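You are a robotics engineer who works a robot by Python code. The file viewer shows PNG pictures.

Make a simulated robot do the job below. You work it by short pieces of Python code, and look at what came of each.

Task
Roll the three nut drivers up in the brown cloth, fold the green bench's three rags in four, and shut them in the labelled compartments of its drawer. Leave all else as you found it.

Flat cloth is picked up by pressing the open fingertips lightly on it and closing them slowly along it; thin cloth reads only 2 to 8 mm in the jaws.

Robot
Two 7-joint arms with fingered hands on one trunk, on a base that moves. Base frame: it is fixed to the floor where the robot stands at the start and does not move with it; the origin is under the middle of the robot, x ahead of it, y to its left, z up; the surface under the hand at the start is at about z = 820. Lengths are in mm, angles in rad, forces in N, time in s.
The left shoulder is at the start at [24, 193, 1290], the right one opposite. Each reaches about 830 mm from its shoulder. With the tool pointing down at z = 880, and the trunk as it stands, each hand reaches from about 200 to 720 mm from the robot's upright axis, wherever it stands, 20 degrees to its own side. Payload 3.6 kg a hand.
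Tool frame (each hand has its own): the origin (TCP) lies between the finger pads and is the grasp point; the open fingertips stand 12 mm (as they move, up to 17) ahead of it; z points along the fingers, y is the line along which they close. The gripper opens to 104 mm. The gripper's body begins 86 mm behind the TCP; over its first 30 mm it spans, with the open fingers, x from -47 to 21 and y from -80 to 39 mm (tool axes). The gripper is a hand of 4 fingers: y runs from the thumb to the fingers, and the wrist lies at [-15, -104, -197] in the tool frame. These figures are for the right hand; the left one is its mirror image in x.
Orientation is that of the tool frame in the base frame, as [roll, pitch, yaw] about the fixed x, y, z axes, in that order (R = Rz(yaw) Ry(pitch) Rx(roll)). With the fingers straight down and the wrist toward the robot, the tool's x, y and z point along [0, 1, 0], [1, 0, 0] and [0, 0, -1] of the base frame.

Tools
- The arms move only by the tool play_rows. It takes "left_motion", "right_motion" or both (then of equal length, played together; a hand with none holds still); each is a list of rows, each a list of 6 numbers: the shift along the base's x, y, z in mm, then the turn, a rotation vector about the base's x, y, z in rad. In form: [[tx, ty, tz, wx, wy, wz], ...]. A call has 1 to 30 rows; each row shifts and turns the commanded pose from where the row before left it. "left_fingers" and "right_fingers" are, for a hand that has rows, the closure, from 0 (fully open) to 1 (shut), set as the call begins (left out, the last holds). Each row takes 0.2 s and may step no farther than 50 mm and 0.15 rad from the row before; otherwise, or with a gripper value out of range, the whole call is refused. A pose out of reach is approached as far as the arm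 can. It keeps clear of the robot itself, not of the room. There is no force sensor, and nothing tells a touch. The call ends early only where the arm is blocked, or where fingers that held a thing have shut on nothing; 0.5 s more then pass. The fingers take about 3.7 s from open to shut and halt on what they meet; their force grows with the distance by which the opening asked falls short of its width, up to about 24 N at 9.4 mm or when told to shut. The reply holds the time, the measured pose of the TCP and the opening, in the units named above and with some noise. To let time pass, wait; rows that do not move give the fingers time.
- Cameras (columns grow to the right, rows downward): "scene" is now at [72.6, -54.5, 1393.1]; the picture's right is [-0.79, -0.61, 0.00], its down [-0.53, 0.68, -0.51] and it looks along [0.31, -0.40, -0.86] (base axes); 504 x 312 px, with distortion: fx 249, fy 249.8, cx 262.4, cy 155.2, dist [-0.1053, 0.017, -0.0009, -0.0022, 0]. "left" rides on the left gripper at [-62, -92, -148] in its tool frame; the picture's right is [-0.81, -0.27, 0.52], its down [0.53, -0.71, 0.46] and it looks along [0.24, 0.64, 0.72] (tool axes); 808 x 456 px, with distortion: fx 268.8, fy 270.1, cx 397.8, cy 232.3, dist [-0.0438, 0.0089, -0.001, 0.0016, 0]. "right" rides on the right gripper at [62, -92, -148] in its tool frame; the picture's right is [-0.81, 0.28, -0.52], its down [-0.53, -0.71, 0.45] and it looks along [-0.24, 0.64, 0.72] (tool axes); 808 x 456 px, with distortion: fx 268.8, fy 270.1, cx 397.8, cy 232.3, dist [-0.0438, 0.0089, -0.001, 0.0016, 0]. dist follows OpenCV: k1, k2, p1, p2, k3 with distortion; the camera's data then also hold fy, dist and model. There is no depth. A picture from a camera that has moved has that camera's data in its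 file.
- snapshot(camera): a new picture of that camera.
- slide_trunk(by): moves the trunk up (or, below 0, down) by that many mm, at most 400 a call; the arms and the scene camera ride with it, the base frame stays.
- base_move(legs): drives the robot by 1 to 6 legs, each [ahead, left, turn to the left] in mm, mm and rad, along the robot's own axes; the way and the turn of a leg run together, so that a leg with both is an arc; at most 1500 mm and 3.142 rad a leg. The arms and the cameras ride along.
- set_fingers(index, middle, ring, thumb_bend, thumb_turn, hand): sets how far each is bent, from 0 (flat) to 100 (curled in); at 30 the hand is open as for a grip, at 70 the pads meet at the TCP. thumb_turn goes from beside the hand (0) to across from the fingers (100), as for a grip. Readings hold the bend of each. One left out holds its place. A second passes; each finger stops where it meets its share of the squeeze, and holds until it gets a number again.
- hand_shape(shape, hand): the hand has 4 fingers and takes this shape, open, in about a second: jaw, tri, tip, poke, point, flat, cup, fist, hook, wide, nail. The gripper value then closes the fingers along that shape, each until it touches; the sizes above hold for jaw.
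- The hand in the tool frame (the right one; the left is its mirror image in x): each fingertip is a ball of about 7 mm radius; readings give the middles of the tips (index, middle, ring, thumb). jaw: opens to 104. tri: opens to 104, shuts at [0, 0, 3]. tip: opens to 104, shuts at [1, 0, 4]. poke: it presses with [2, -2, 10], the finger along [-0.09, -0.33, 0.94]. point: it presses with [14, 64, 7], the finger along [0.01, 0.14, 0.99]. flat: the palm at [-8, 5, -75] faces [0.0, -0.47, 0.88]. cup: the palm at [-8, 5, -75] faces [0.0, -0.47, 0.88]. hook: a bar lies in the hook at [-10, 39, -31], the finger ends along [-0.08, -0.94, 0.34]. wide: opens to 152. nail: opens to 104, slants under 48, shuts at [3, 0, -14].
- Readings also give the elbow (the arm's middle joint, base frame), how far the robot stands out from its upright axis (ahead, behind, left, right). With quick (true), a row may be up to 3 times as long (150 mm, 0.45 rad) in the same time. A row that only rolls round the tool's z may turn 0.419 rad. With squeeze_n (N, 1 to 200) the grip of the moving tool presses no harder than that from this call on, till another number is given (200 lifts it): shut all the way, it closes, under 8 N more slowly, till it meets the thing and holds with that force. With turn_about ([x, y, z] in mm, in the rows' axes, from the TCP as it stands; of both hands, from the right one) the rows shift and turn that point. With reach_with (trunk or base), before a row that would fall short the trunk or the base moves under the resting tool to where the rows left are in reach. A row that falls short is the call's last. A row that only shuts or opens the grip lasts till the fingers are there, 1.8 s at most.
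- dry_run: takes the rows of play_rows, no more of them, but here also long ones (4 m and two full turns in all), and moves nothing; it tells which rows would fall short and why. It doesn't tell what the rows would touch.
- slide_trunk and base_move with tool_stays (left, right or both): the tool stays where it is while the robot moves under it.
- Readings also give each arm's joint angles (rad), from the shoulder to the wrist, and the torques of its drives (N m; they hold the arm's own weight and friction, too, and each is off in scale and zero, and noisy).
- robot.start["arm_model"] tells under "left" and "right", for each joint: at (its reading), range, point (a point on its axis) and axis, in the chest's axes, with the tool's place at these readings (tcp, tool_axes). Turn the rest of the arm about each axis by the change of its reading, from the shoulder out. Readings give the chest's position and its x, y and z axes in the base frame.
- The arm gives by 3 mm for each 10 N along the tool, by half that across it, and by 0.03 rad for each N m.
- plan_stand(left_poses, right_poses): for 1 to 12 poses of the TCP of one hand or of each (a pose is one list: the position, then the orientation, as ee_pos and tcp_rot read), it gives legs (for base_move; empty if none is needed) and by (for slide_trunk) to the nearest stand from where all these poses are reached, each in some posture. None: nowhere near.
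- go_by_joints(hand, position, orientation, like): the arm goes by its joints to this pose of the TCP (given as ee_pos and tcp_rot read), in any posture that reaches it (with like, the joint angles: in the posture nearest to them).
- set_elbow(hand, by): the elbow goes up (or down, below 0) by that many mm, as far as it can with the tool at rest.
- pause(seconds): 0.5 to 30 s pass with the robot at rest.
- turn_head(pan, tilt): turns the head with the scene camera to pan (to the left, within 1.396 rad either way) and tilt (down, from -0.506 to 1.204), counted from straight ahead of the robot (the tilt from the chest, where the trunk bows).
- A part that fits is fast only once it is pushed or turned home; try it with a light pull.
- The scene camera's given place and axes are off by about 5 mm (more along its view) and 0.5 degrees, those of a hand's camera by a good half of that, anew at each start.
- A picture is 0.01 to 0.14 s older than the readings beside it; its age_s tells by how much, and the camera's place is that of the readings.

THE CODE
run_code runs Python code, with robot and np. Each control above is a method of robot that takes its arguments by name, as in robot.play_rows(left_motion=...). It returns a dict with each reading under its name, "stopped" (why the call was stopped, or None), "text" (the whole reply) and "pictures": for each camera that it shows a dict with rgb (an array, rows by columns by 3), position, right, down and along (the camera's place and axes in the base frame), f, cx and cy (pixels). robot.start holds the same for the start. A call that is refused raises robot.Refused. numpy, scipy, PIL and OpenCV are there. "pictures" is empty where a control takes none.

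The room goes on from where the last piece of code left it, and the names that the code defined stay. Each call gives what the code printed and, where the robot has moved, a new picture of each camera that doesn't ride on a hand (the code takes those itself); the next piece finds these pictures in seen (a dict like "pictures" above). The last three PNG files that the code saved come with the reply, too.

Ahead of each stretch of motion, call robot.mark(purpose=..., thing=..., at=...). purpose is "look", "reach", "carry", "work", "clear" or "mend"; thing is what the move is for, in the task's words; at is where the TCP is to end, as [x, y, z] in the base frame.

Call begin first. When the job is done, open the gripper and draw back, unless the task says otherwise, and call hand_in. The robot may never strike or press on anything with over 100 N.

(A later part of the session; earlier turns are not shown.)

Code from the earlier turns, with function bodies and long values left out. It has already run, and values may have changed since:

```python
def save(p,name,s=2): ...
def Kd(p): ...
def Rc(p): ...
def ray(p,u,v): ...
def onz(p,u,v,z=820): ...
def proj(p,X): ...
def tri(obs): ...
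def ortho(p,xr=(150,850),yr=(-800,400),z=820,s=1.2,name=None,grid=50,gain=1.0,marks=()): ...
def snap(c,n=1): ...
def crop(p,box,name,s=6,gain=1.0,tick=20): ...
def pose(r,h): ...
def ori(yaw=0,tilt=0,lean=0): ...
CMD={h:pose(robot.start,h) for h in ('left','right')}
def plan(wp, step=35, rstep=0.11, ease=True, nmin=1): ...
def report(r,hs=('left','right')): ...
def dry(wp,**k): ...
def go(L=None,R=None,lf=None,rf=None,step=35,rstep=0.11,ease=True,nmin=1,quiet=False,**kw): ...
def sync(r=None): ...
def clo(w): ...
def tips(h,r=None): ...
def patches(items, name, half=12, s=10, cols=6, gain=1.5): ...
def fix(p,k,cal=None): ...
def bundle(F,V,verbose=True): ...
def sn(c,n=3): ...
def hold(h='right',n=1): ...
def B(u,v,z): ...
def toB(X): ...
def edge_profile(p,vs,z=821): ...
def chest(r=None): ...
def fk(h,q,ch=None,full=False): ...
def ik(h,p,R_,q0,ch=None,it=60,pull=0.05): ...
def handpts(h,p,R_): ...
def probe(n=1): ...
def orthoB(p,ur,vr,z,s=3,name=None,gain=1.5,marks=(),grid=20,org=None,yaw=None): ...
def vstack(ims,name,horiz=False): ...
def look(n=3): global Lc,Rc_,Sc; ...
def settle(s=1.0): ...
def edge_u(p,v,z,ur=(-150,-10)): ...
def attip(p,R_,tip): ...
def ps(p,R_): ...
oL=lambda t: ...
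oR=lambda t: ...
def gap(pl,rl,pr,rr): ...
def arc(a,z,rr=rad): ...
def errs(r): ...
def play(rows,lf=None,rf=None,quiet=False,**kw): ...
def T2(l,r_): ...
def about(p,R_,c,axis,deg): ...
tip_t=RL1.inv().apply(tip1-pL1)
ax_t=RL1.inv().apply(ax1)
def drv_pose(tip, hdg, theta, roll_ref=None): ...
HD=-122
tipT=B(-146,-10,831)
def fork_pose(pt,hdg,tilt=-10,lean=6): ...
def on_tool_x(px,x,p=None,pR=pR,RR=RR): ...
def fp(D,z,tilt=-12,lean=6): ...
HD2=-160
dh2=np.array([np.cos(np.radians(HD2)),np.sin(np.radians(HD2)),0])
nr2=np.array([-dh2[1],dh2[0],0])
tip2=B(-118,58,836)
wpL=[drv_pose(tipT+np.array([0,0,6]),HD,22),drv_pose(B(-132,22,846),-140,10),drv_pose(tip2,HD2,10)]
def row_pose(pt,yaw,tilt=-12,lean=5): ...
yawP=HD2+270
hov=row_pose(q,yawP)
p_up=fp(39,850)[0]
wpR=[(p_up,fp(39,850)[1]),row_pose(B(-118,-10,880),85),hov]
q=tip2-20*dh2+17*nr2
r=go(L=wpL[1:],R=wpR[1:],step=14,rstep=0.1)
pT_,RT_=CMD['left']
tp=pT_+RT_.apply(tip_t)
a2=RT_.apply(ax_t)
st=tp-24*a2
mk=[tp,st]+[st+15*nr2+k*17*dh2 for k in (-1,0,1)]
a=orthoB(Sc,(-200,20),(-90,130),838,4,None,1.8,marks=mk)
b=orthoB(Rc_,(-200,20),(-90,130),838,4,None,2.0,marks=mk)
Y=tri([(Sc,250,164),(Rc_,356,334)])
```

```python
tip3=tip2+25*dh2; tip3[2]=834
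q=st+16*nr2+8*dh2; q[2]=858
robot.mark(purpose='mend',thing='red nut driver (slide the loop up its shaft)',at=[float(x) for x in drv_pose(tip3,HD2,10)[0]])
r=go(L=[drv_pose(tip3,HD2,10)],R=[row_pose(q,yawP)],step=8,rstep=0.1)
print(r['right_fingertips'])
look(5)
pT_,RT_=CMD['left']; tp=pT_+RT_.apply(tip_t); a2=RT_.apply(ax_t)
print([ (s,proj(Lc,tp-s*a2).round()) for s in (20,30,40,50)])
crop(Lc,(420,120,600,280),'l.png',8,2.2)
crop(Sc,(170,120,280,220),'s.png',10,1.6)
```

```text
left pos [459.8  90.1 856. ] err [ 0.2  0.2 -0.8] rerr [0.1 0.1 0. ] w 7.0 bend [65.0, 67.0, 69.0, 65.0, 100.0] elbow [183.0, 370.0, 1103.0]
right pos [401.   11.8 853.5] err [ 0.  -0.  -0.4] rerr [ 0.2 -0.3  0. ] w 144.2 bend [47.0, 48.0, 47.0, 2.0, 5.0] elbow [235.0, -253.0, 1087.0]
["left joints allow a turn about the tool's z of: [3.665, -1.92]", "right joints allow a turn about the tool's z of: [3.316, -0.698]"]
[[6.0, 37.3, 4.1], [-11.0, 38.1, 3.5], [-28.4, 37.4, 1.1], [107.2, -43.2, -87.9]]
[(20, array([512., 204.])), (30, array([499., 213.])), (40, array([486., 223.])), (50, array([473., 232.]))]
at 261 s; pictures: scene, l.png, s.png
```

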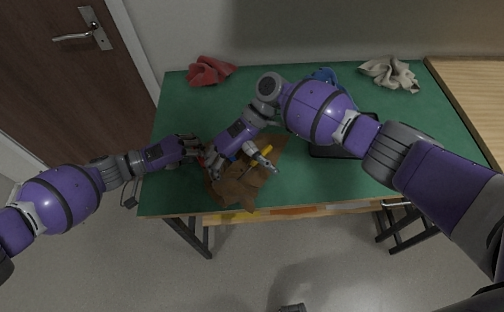

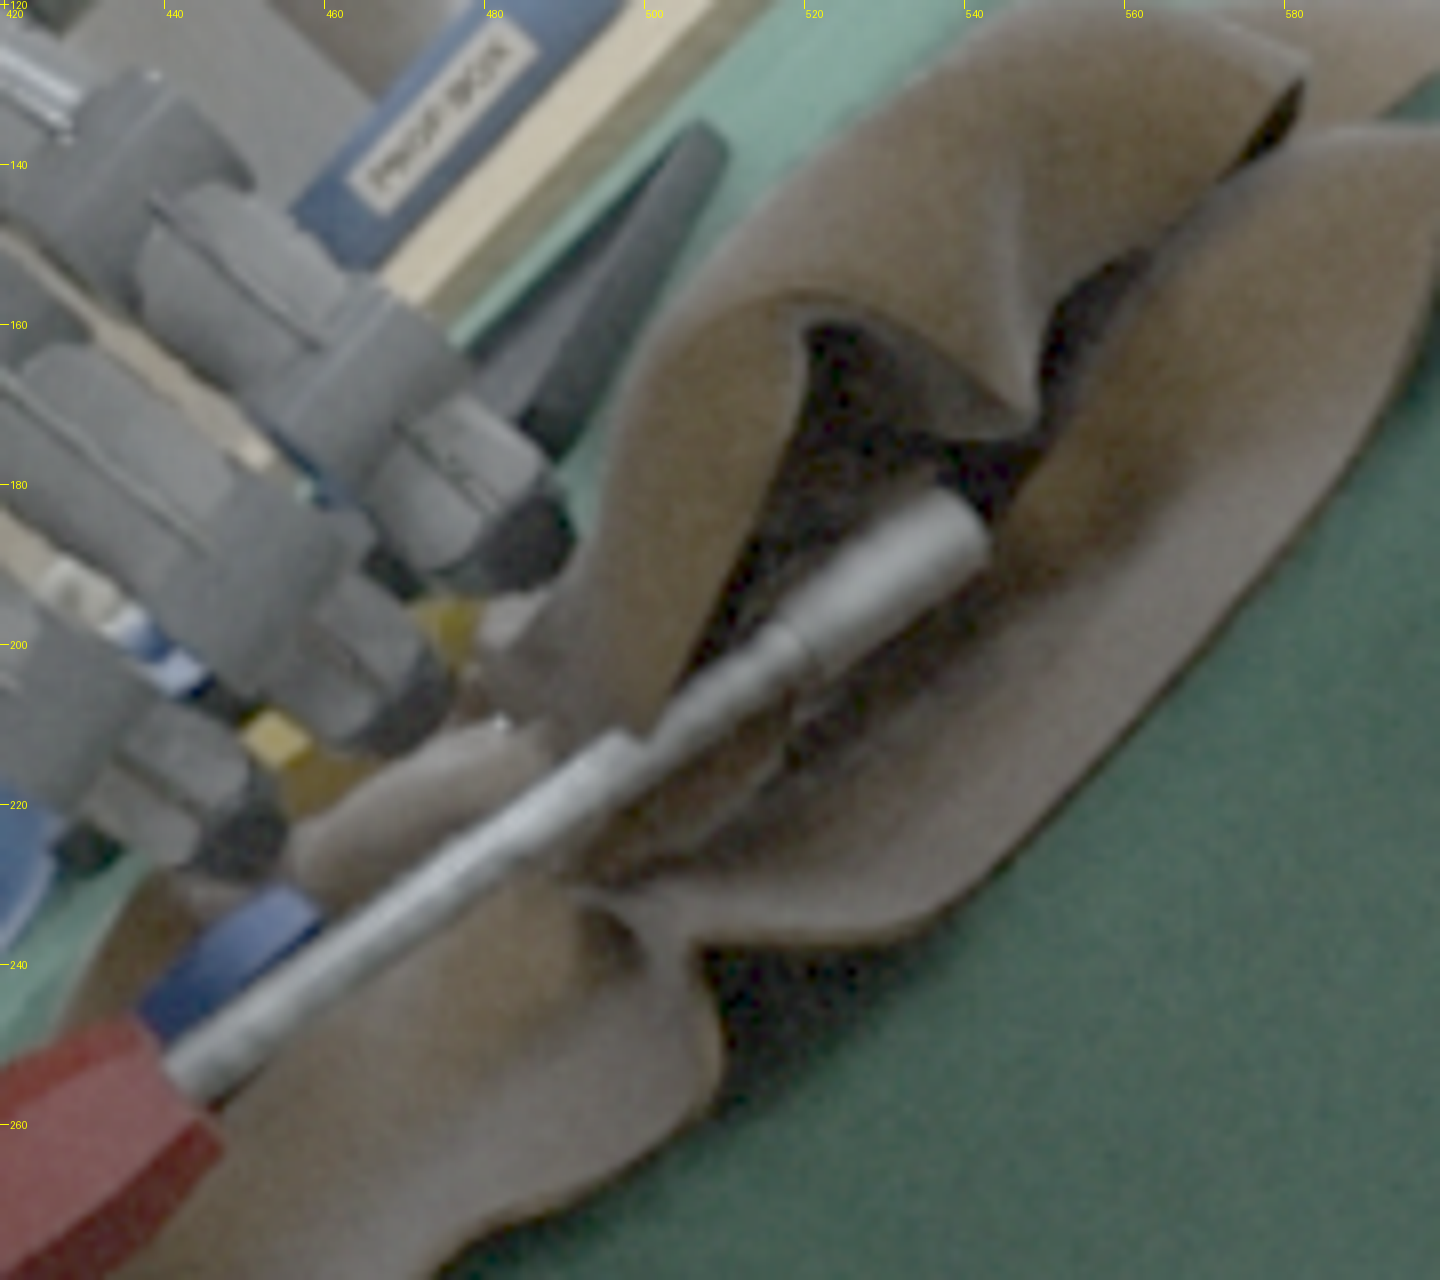

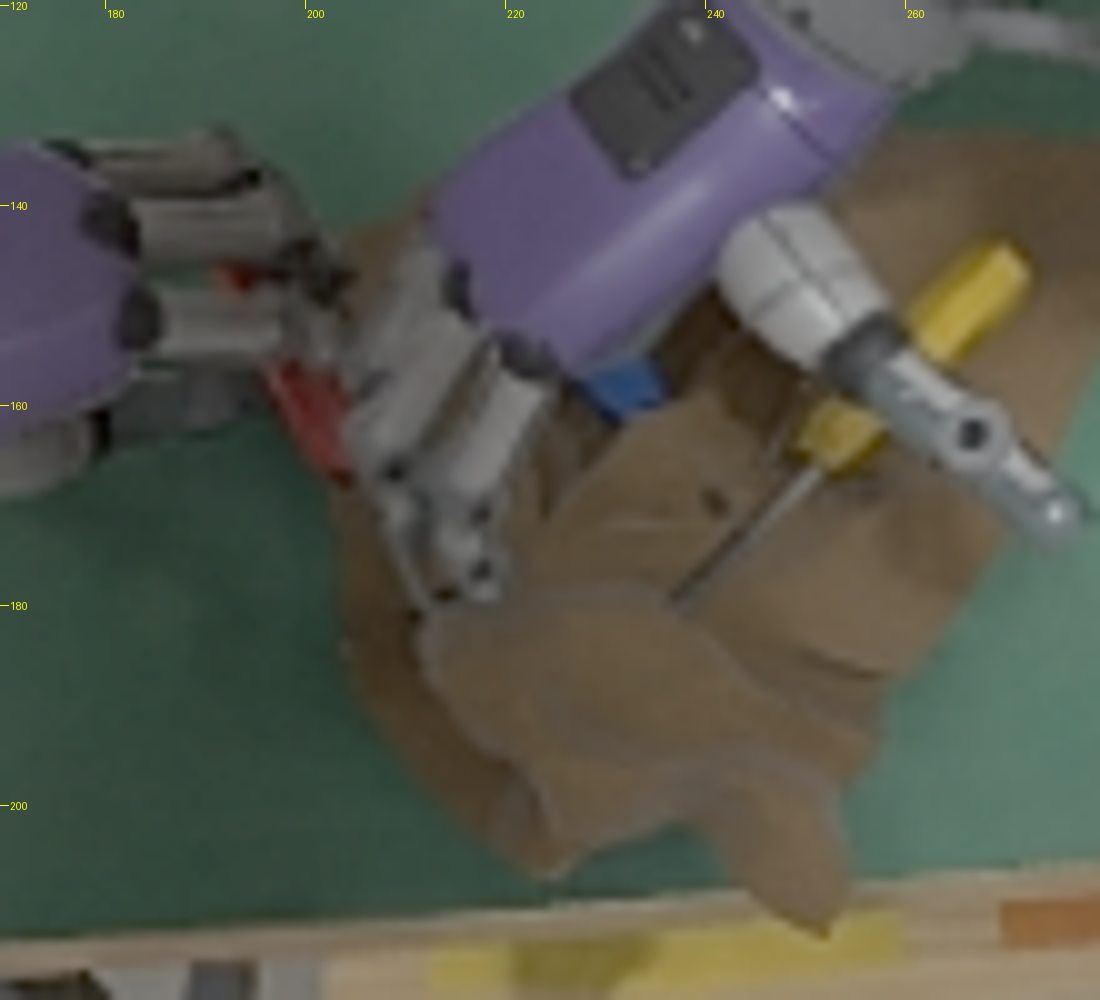

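```python
tip4=tip3-12*nr2; tip4[2]=832
def rp(D,lat,z,tip=None,tilt=-12):
    q=(tip4 if tip is None else tip)-D*dh2+lat*nr2; q[2]=z; return row_pose(q,yawP,tilt)
robot.mark(purpose='mend',thing='brown cloth (pin it beside the red shaft)',at=[float(x) for x in rp(29,16,826)[0]])
r=go(L=[drv_pose(tip4+np.array([0,0,2]),HD2,10),drv_pose(tip4,HD2,10),drv_pose(tip4,HD2,10)],R=[rp(29,18,860),rp(29,16,842),rp(29,16,826)],step=7)
print(r['right_bend'],[toB(t).round(1) for t in tips('right')[:3]])
look(5)
crop(Lc,(420,120,600,280),'l.png',8,2.2)
```

```text
left pos [455.2 100.8 853.2] err [-0.3 -0.4 -1.6] rerr [ 0.1 -0.1  0. ] w 7.0 bend [66.0, 67.0, 68.0, 65.0, 100.0] elbow [179.0, 373.0, 1103.0]
right pos [387.3  20.  827.8] err [1.4 0.9 5.9] rerr [ 1.2 -0.2 -0. ] w 144.2 bend [47.0, 47.0, 47.0, 2.0, 5.0] elbow [227.0, -248.0, 1078.0]
["left joints allow a turn about the tool's z of: [3.665, -2.094]", "right joints allow a turn about the tool's z of: [3.491, -0.524]"]
[47.0, 47.0, 47.0, 2.0, 5.0] [array([-126.6,   49.6,  832.7]), array([-112. ,   58.3,  832.2]), array([-96. ,  65.5, 833.1])]
at 265 s; pictures: scene, l.png
```

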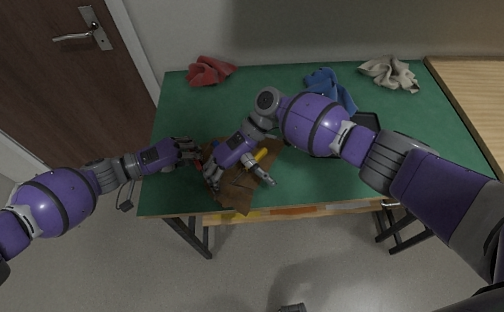

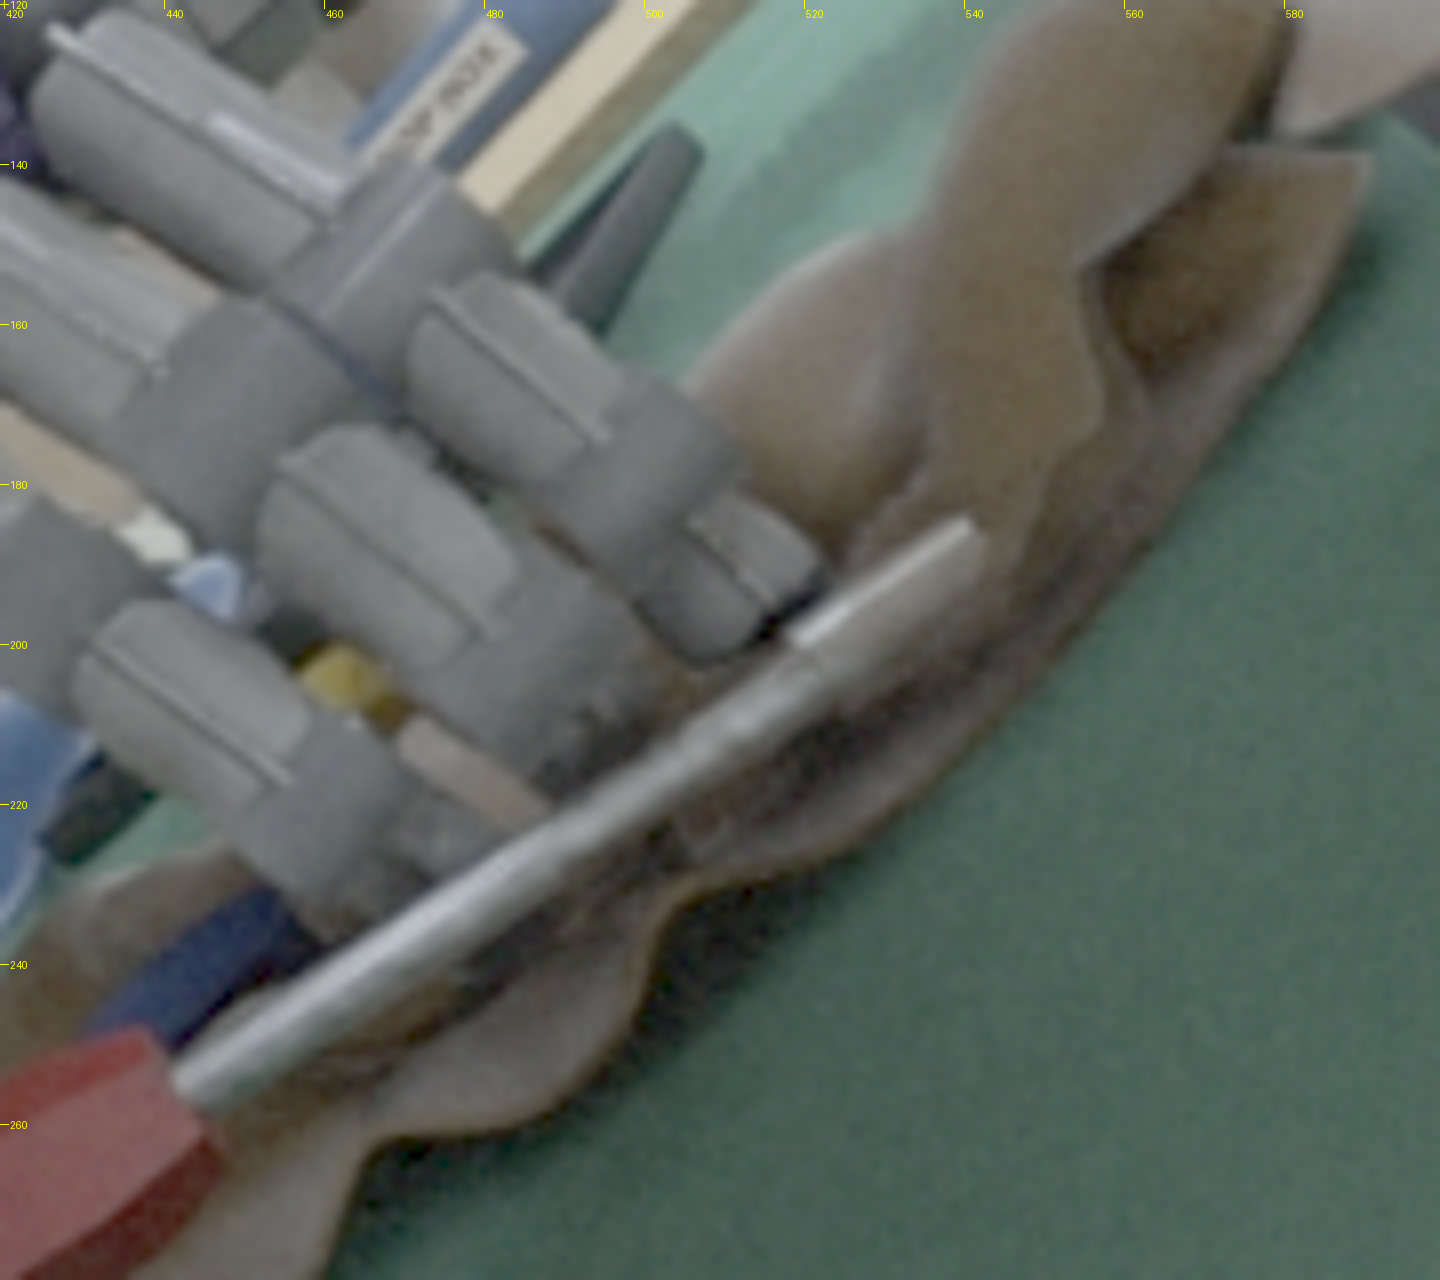

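```python
tip5=tip4+14*dh2; tip5[2]=829
print(toB(tip5))
robot.mark(purpose='mend',thing='red nut driver (lever out of the pinned cloth)',at=[float(x) for x in drv_pose(tip5,HD2,35)[0]])
r=go(R=[rp(29,16,816)],step=4)
r=go(L=[drv_pose(tip5+np.array([0,0,2]),HD2,16),drv_pose(tip5,HD2,26),drv_pose(tip5,HD2,35)],step=5,rstep=0.04)
report(r,('right',))
look(5)
crop(Lc,(400,120,600,290),'l.png',7,2.2)
```

```text
[-158.15986673   50.77607417  829.        ]
right pos [387.8  20.5 825.5] err [ 1.9  1.4 13.6] rerr [ 2.5 -0.   0.2] w 144.2 bend [46.0, 47.0, 47.0, 2.0, 5.0] elbow [228.0, -244.0, 1077.0]
["right joints allow a turn about the tool's z of: [3.491, -0.524]"]
left pos [422.8  90.1 894.7] err [-0.6  0.6 -2.2] rerr [ 0.4 -0.3 -0.3] w 5.9 bend [68.0, 68.0, 69.0, 64.0, 100.0] elbow [127.0, 421.0, 1113.0]
["left joints allow a turn about the tool's z of: [3.316, -1.745]"]
right pos [387.2  18.8 824.7] err [ 1.3 -0.3 12.8] rerr [3.2 0.1 0.4] w 146.2 bend [44.0, 46.0, 47.0, 2.0, 5.0] elbow [227.0, -245.0, 1076.0]
["left joints allow a turn about the tool's z of: [3.316, -1.745]"]
at 270 s; pictures: scene, l.png
```

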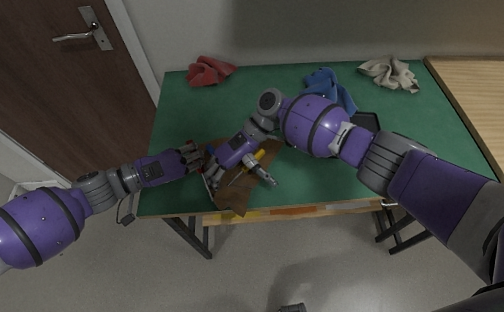

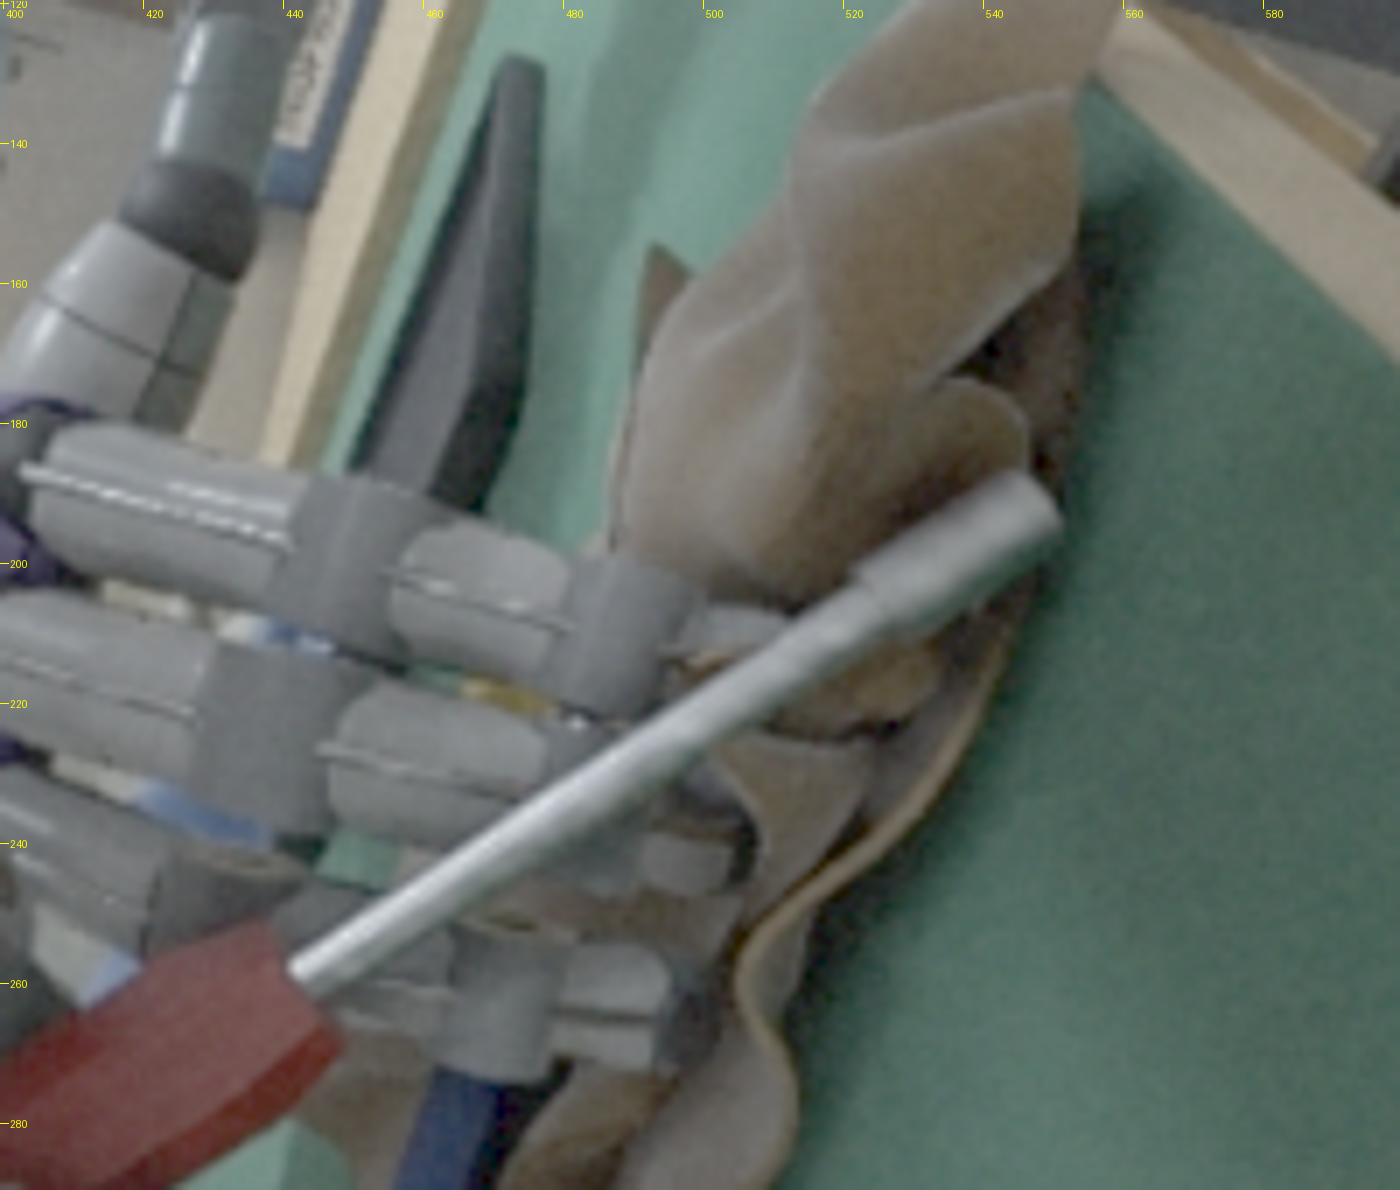

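```python
r=go(L=[drv_pose(tip5,HD2,41),drv_pose(tip5,HD2,46)],step=4,rstep=0.035)
report(r,('right',))
look(5)
crop(Lc,(400,120,600,290),'l.png',7,2.2)
```

```text
left pos [409.1  86.  910.8] err [-0.6  1.5 -2.3] rerr [ 0.5 -0.4 -0.1] w 5.6 bend [68.0, 68.0, 69.0, 64.0, 100.0] elbow [105.0, 430.0, 1112.0]
["left joints allow a turn about the tool's z of: [1.222, -1.92]"]
right pos [387.1  18.8 822.9] err [ 1.2 -0.3 11. ] rerr [3.1 0.3 0.3] w 146.7 bend [42.0, 45.0, 46.0, 2.0, 5.0] elbow [227.0, -244.0, 1076.0]
["left joints allow a turn about the tool's z of: [1.222, -1.92]"]
at 272 s; pictures: scene, l.png
```

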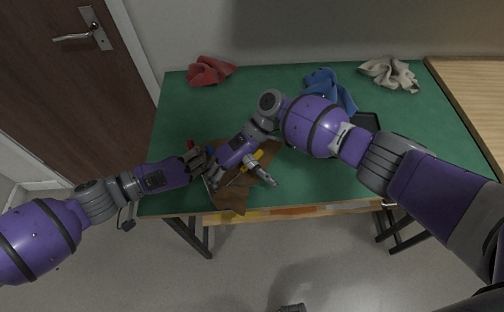

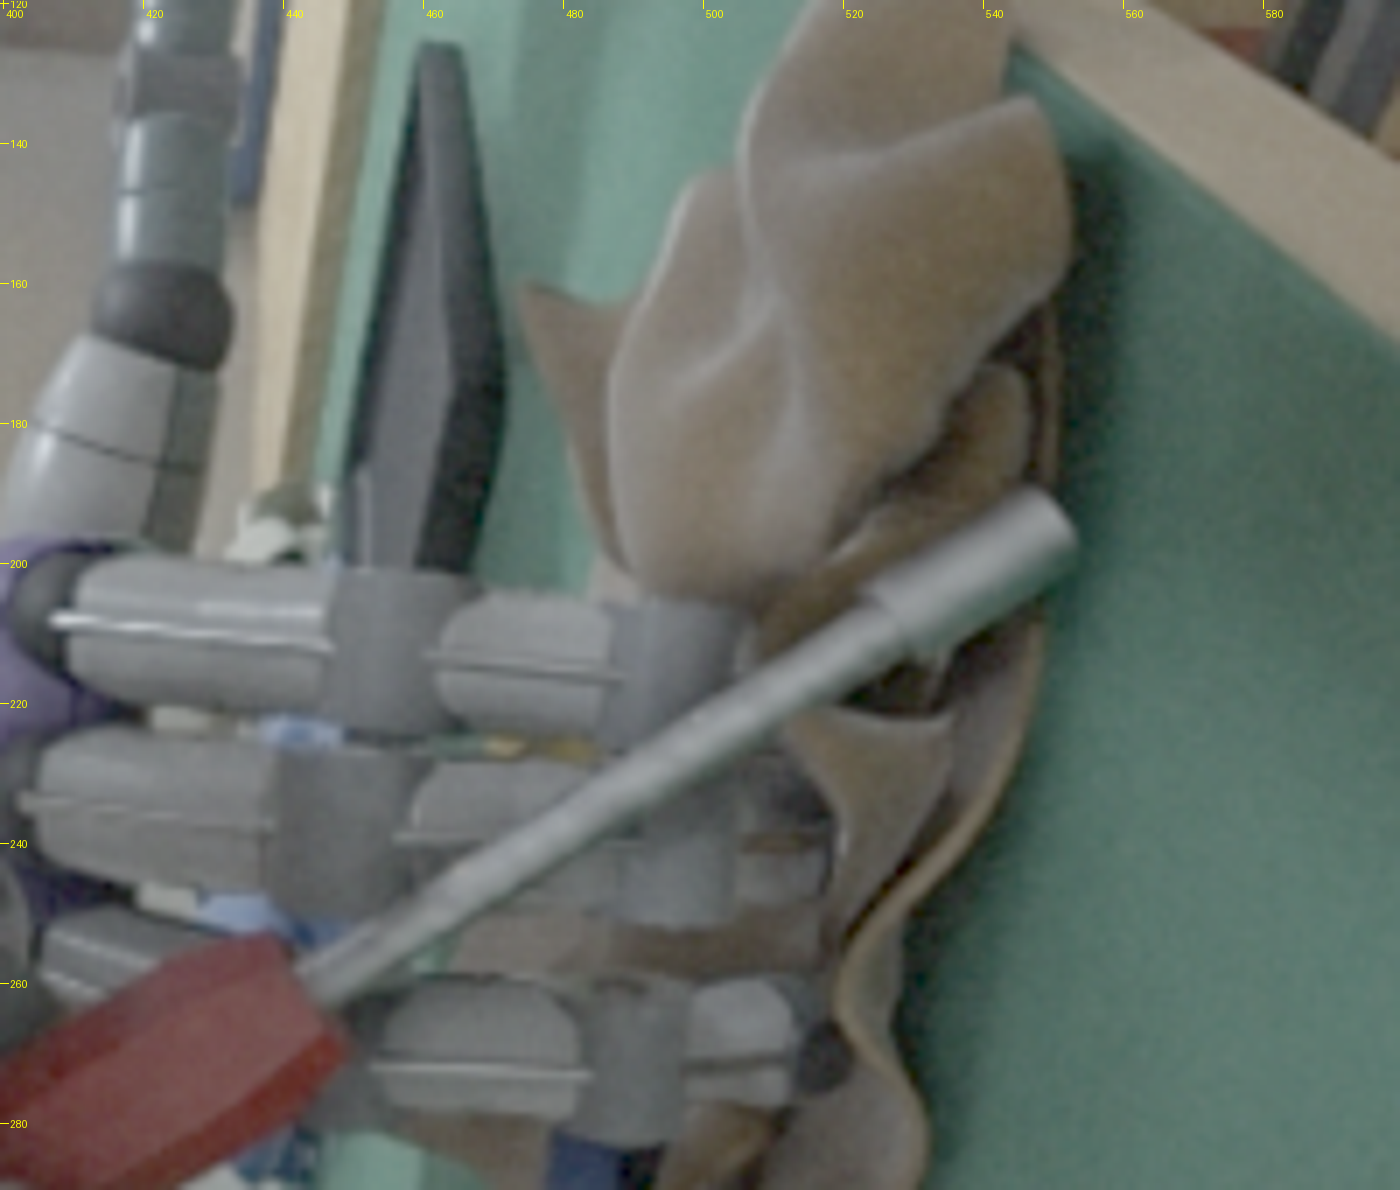

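```python
tip6=B(-135,78,834)
def ip(D,lat,z,tip,hd=HD2,tilt=-15,lean=5):
    dh_=np.array([np.cos(np.radians(hd)),np.sin(np.radians(hd)),0]); nr_=np.array([-dh_[1],dh_[0],0])
    q=tip-D*dh_+lat*nr_; q[2]=z; R_=ori(hd+180,tilt,lean); return q-R_.apply([6,37,3.8]),R_
wpR=[rp(29,24,850),(row_pose(B(-112,30,880),65)),ip(30,30,875,tip6)]
wpL=[drv_pose(tip5+np.array([0,0,3]),HD2,25),drv_pose((tip5+tip6)/2+np.array([0,0,8]),HD2,12),drv_pose(tip6,HD2,10)]
for a,b in zip(wpL,wpR): print(gap(*a,*b))
robot.mark(purpose='mend',thing='brown cloth (pin it anew beside the red shaft)',at=[float(x) for x in wpR[-1][0]])
r=go(L=[drv_pose(tip5,HD2,32)],step=8,rstep=0.08,quiet=True)
r=go(L=wpL,R=wpR,step=14,rstep=0.13)
look(5)
pT_,RT_=CMD['left']; tp=pT_+RT_.apply(tip_t); a2=RT_.apply(ax_t)
crop(Lc,(400,120,600,290),'l.png',7,2.2)
crop(Rc_,(250,200,560,420),'r.png',4,2.0)
crop(Sc,(170,120,280,220),'s.png',8,1.6)
```

```text
(np.float64(28.0), np.float64(370.0))
(np.float64(81.0), np.float64(366.0))
(np.float64(44.0), np.float64(271.0))
left pos [468.6 119.7 856.4] err [-0.2 -0.8 -0.4] rerr [-0.  -0.4 -0. ] w 5.6 bend [63.0, 67.0, 70.0, 65.0, 100.0] elbow [184.0, 370.0, 1105.0]
right pos [370.2  44.7 869. ] err [ 0.1 -0.9  0.4] rerr [-0.4 -0.3  0.1] w 144.2 bend [47.0, 46.0, 47.0, 2.0, 5.0] elbow [39.0, -240.0, 982.0]
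["left joints allow a turn about the tool's z of: [3.665, -2.269]", "right joints allow a turn about the tool's z of: [0.175, -4.887]"]
at 280 s; pictures: scene, l.png, r.png, s.png
```

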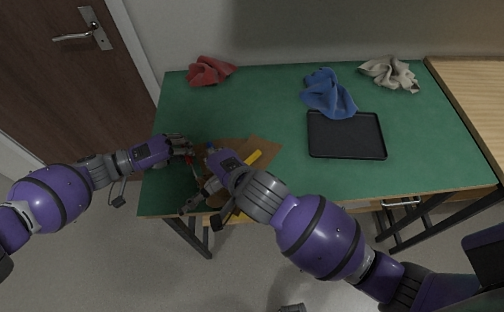

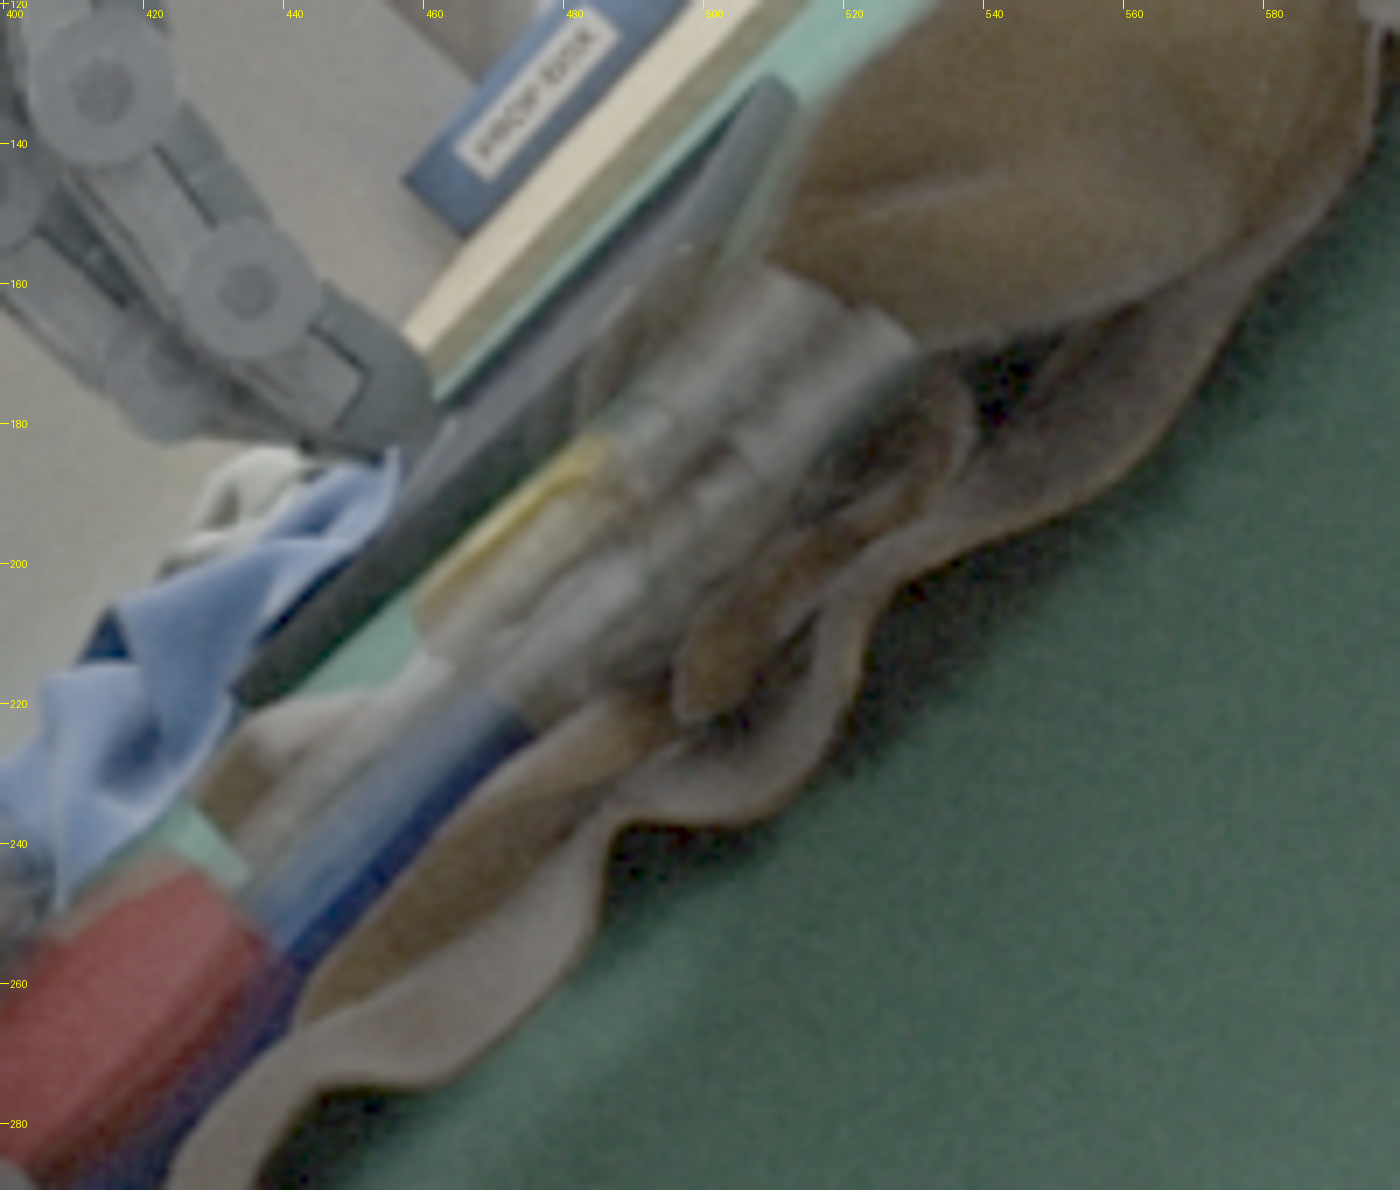

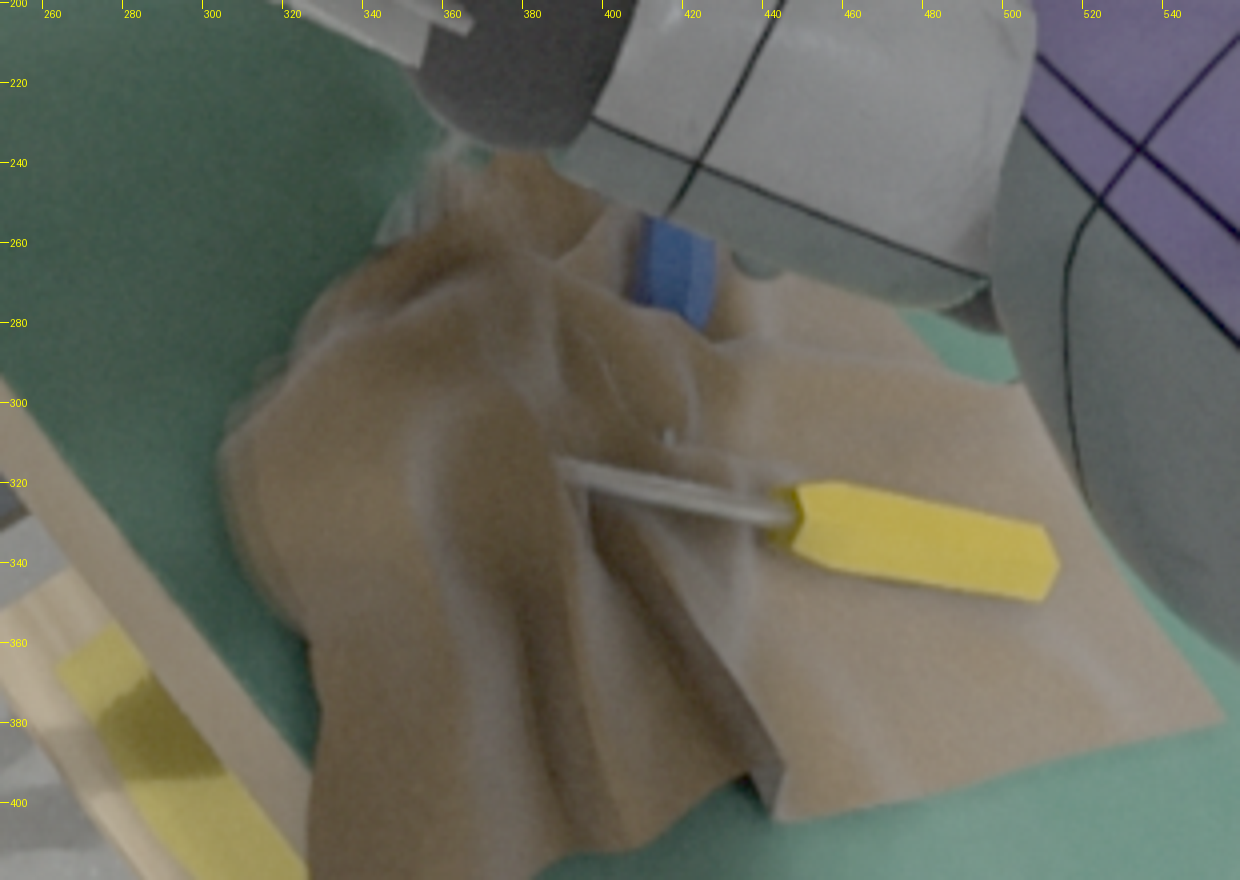

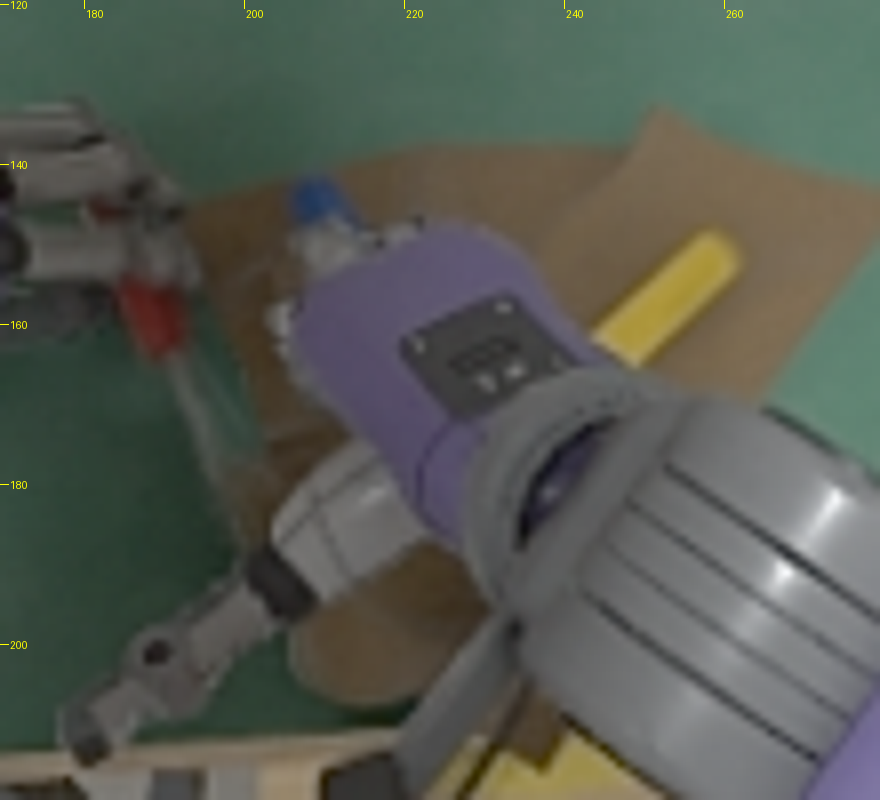

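```python
ims=[]
for i in range(4):
    p=sn('left',1); ims.append(crop(p,(410,130,590,290),None,5,2.2))
vstack([vstack(ims[:2],None,True),vstack(ims[2:],None,True)],'l.png')
```

```text
Traceback (most recent call last):
  File "code99", line 3, in <module>
    p=sn('left',1); ims.append(crop(p,(410,130,590,290),None,5,2.2))
                               ~~~~^^^^^^^^^^^^^^^^^^^^^^^^^^^^^^^^
  File "code3", line 16, in crop
    I.save(name); return I
    ~~~~~~^^^^^^
ValueError: unknown file extension:
at 280 s; pictures: none, as the robot has not moved
```

```python
ims=[]
for i in range(4):
    p=sn('left',1); ims.append(crop(p,(410,130,590,290),'l.png',5,2.2))
vstack([vstack(ims[:2],'l.png',True),vstack(ims[2:],'l.png',True)],'l.png')
```

```text
Traceback (most recent call last):
  File "code100", line 4, in <module>
    vstack([vstack(ims[:2],'l.png',True),vstack(ims[2:],'l.png',True)],'l.png')
    ~~~~~~^^^^^^^^^^^^^^^^^^^^^^^^^^^^^^^^^^^^^^^^^^^^^^^^^^^^^^^^^^^^^^^^^^^^^
  File "code31", line 22, in vstack
    I=Image.new('RGB',(max(i.width for i in ims),sum(i.height for i in ims))); y=0
                       ~~~^^^^^^^^^^^^^^^^^^^^^^
  File "code31", line 22, in <genexpr>
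    I=Image.new('RGB',(max(i.width for i in ims),sum(i.height for i in ims))); y=0
                           ^^^^^^^
AttributeError: 'NoneType' object has no attribute 'width'
at 280 s; pictures: l.png
```

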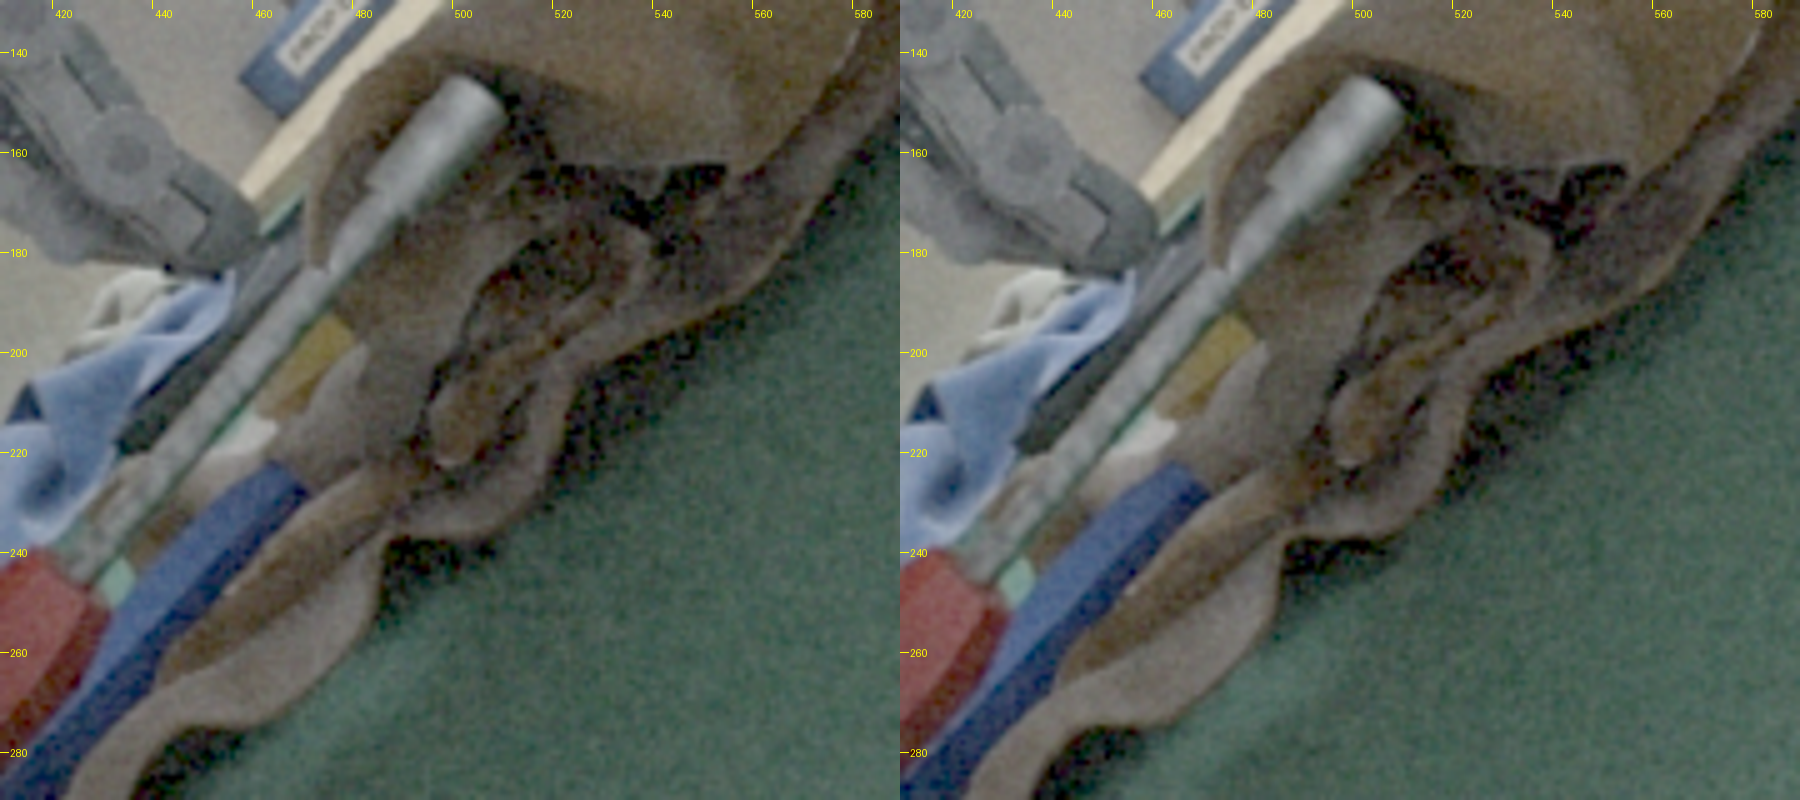

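```python
look(5)
crop(Sc,(165,130,235,205),'s.png',12,1.8)
crop(Rc_,(200,120,420,300),'r.png',5,2.2)
crop(Lc,(330,130,560,340),'l.png',5,2.2)
```

```text
at 280 s; pictures: s.png, r.png, l.png
```

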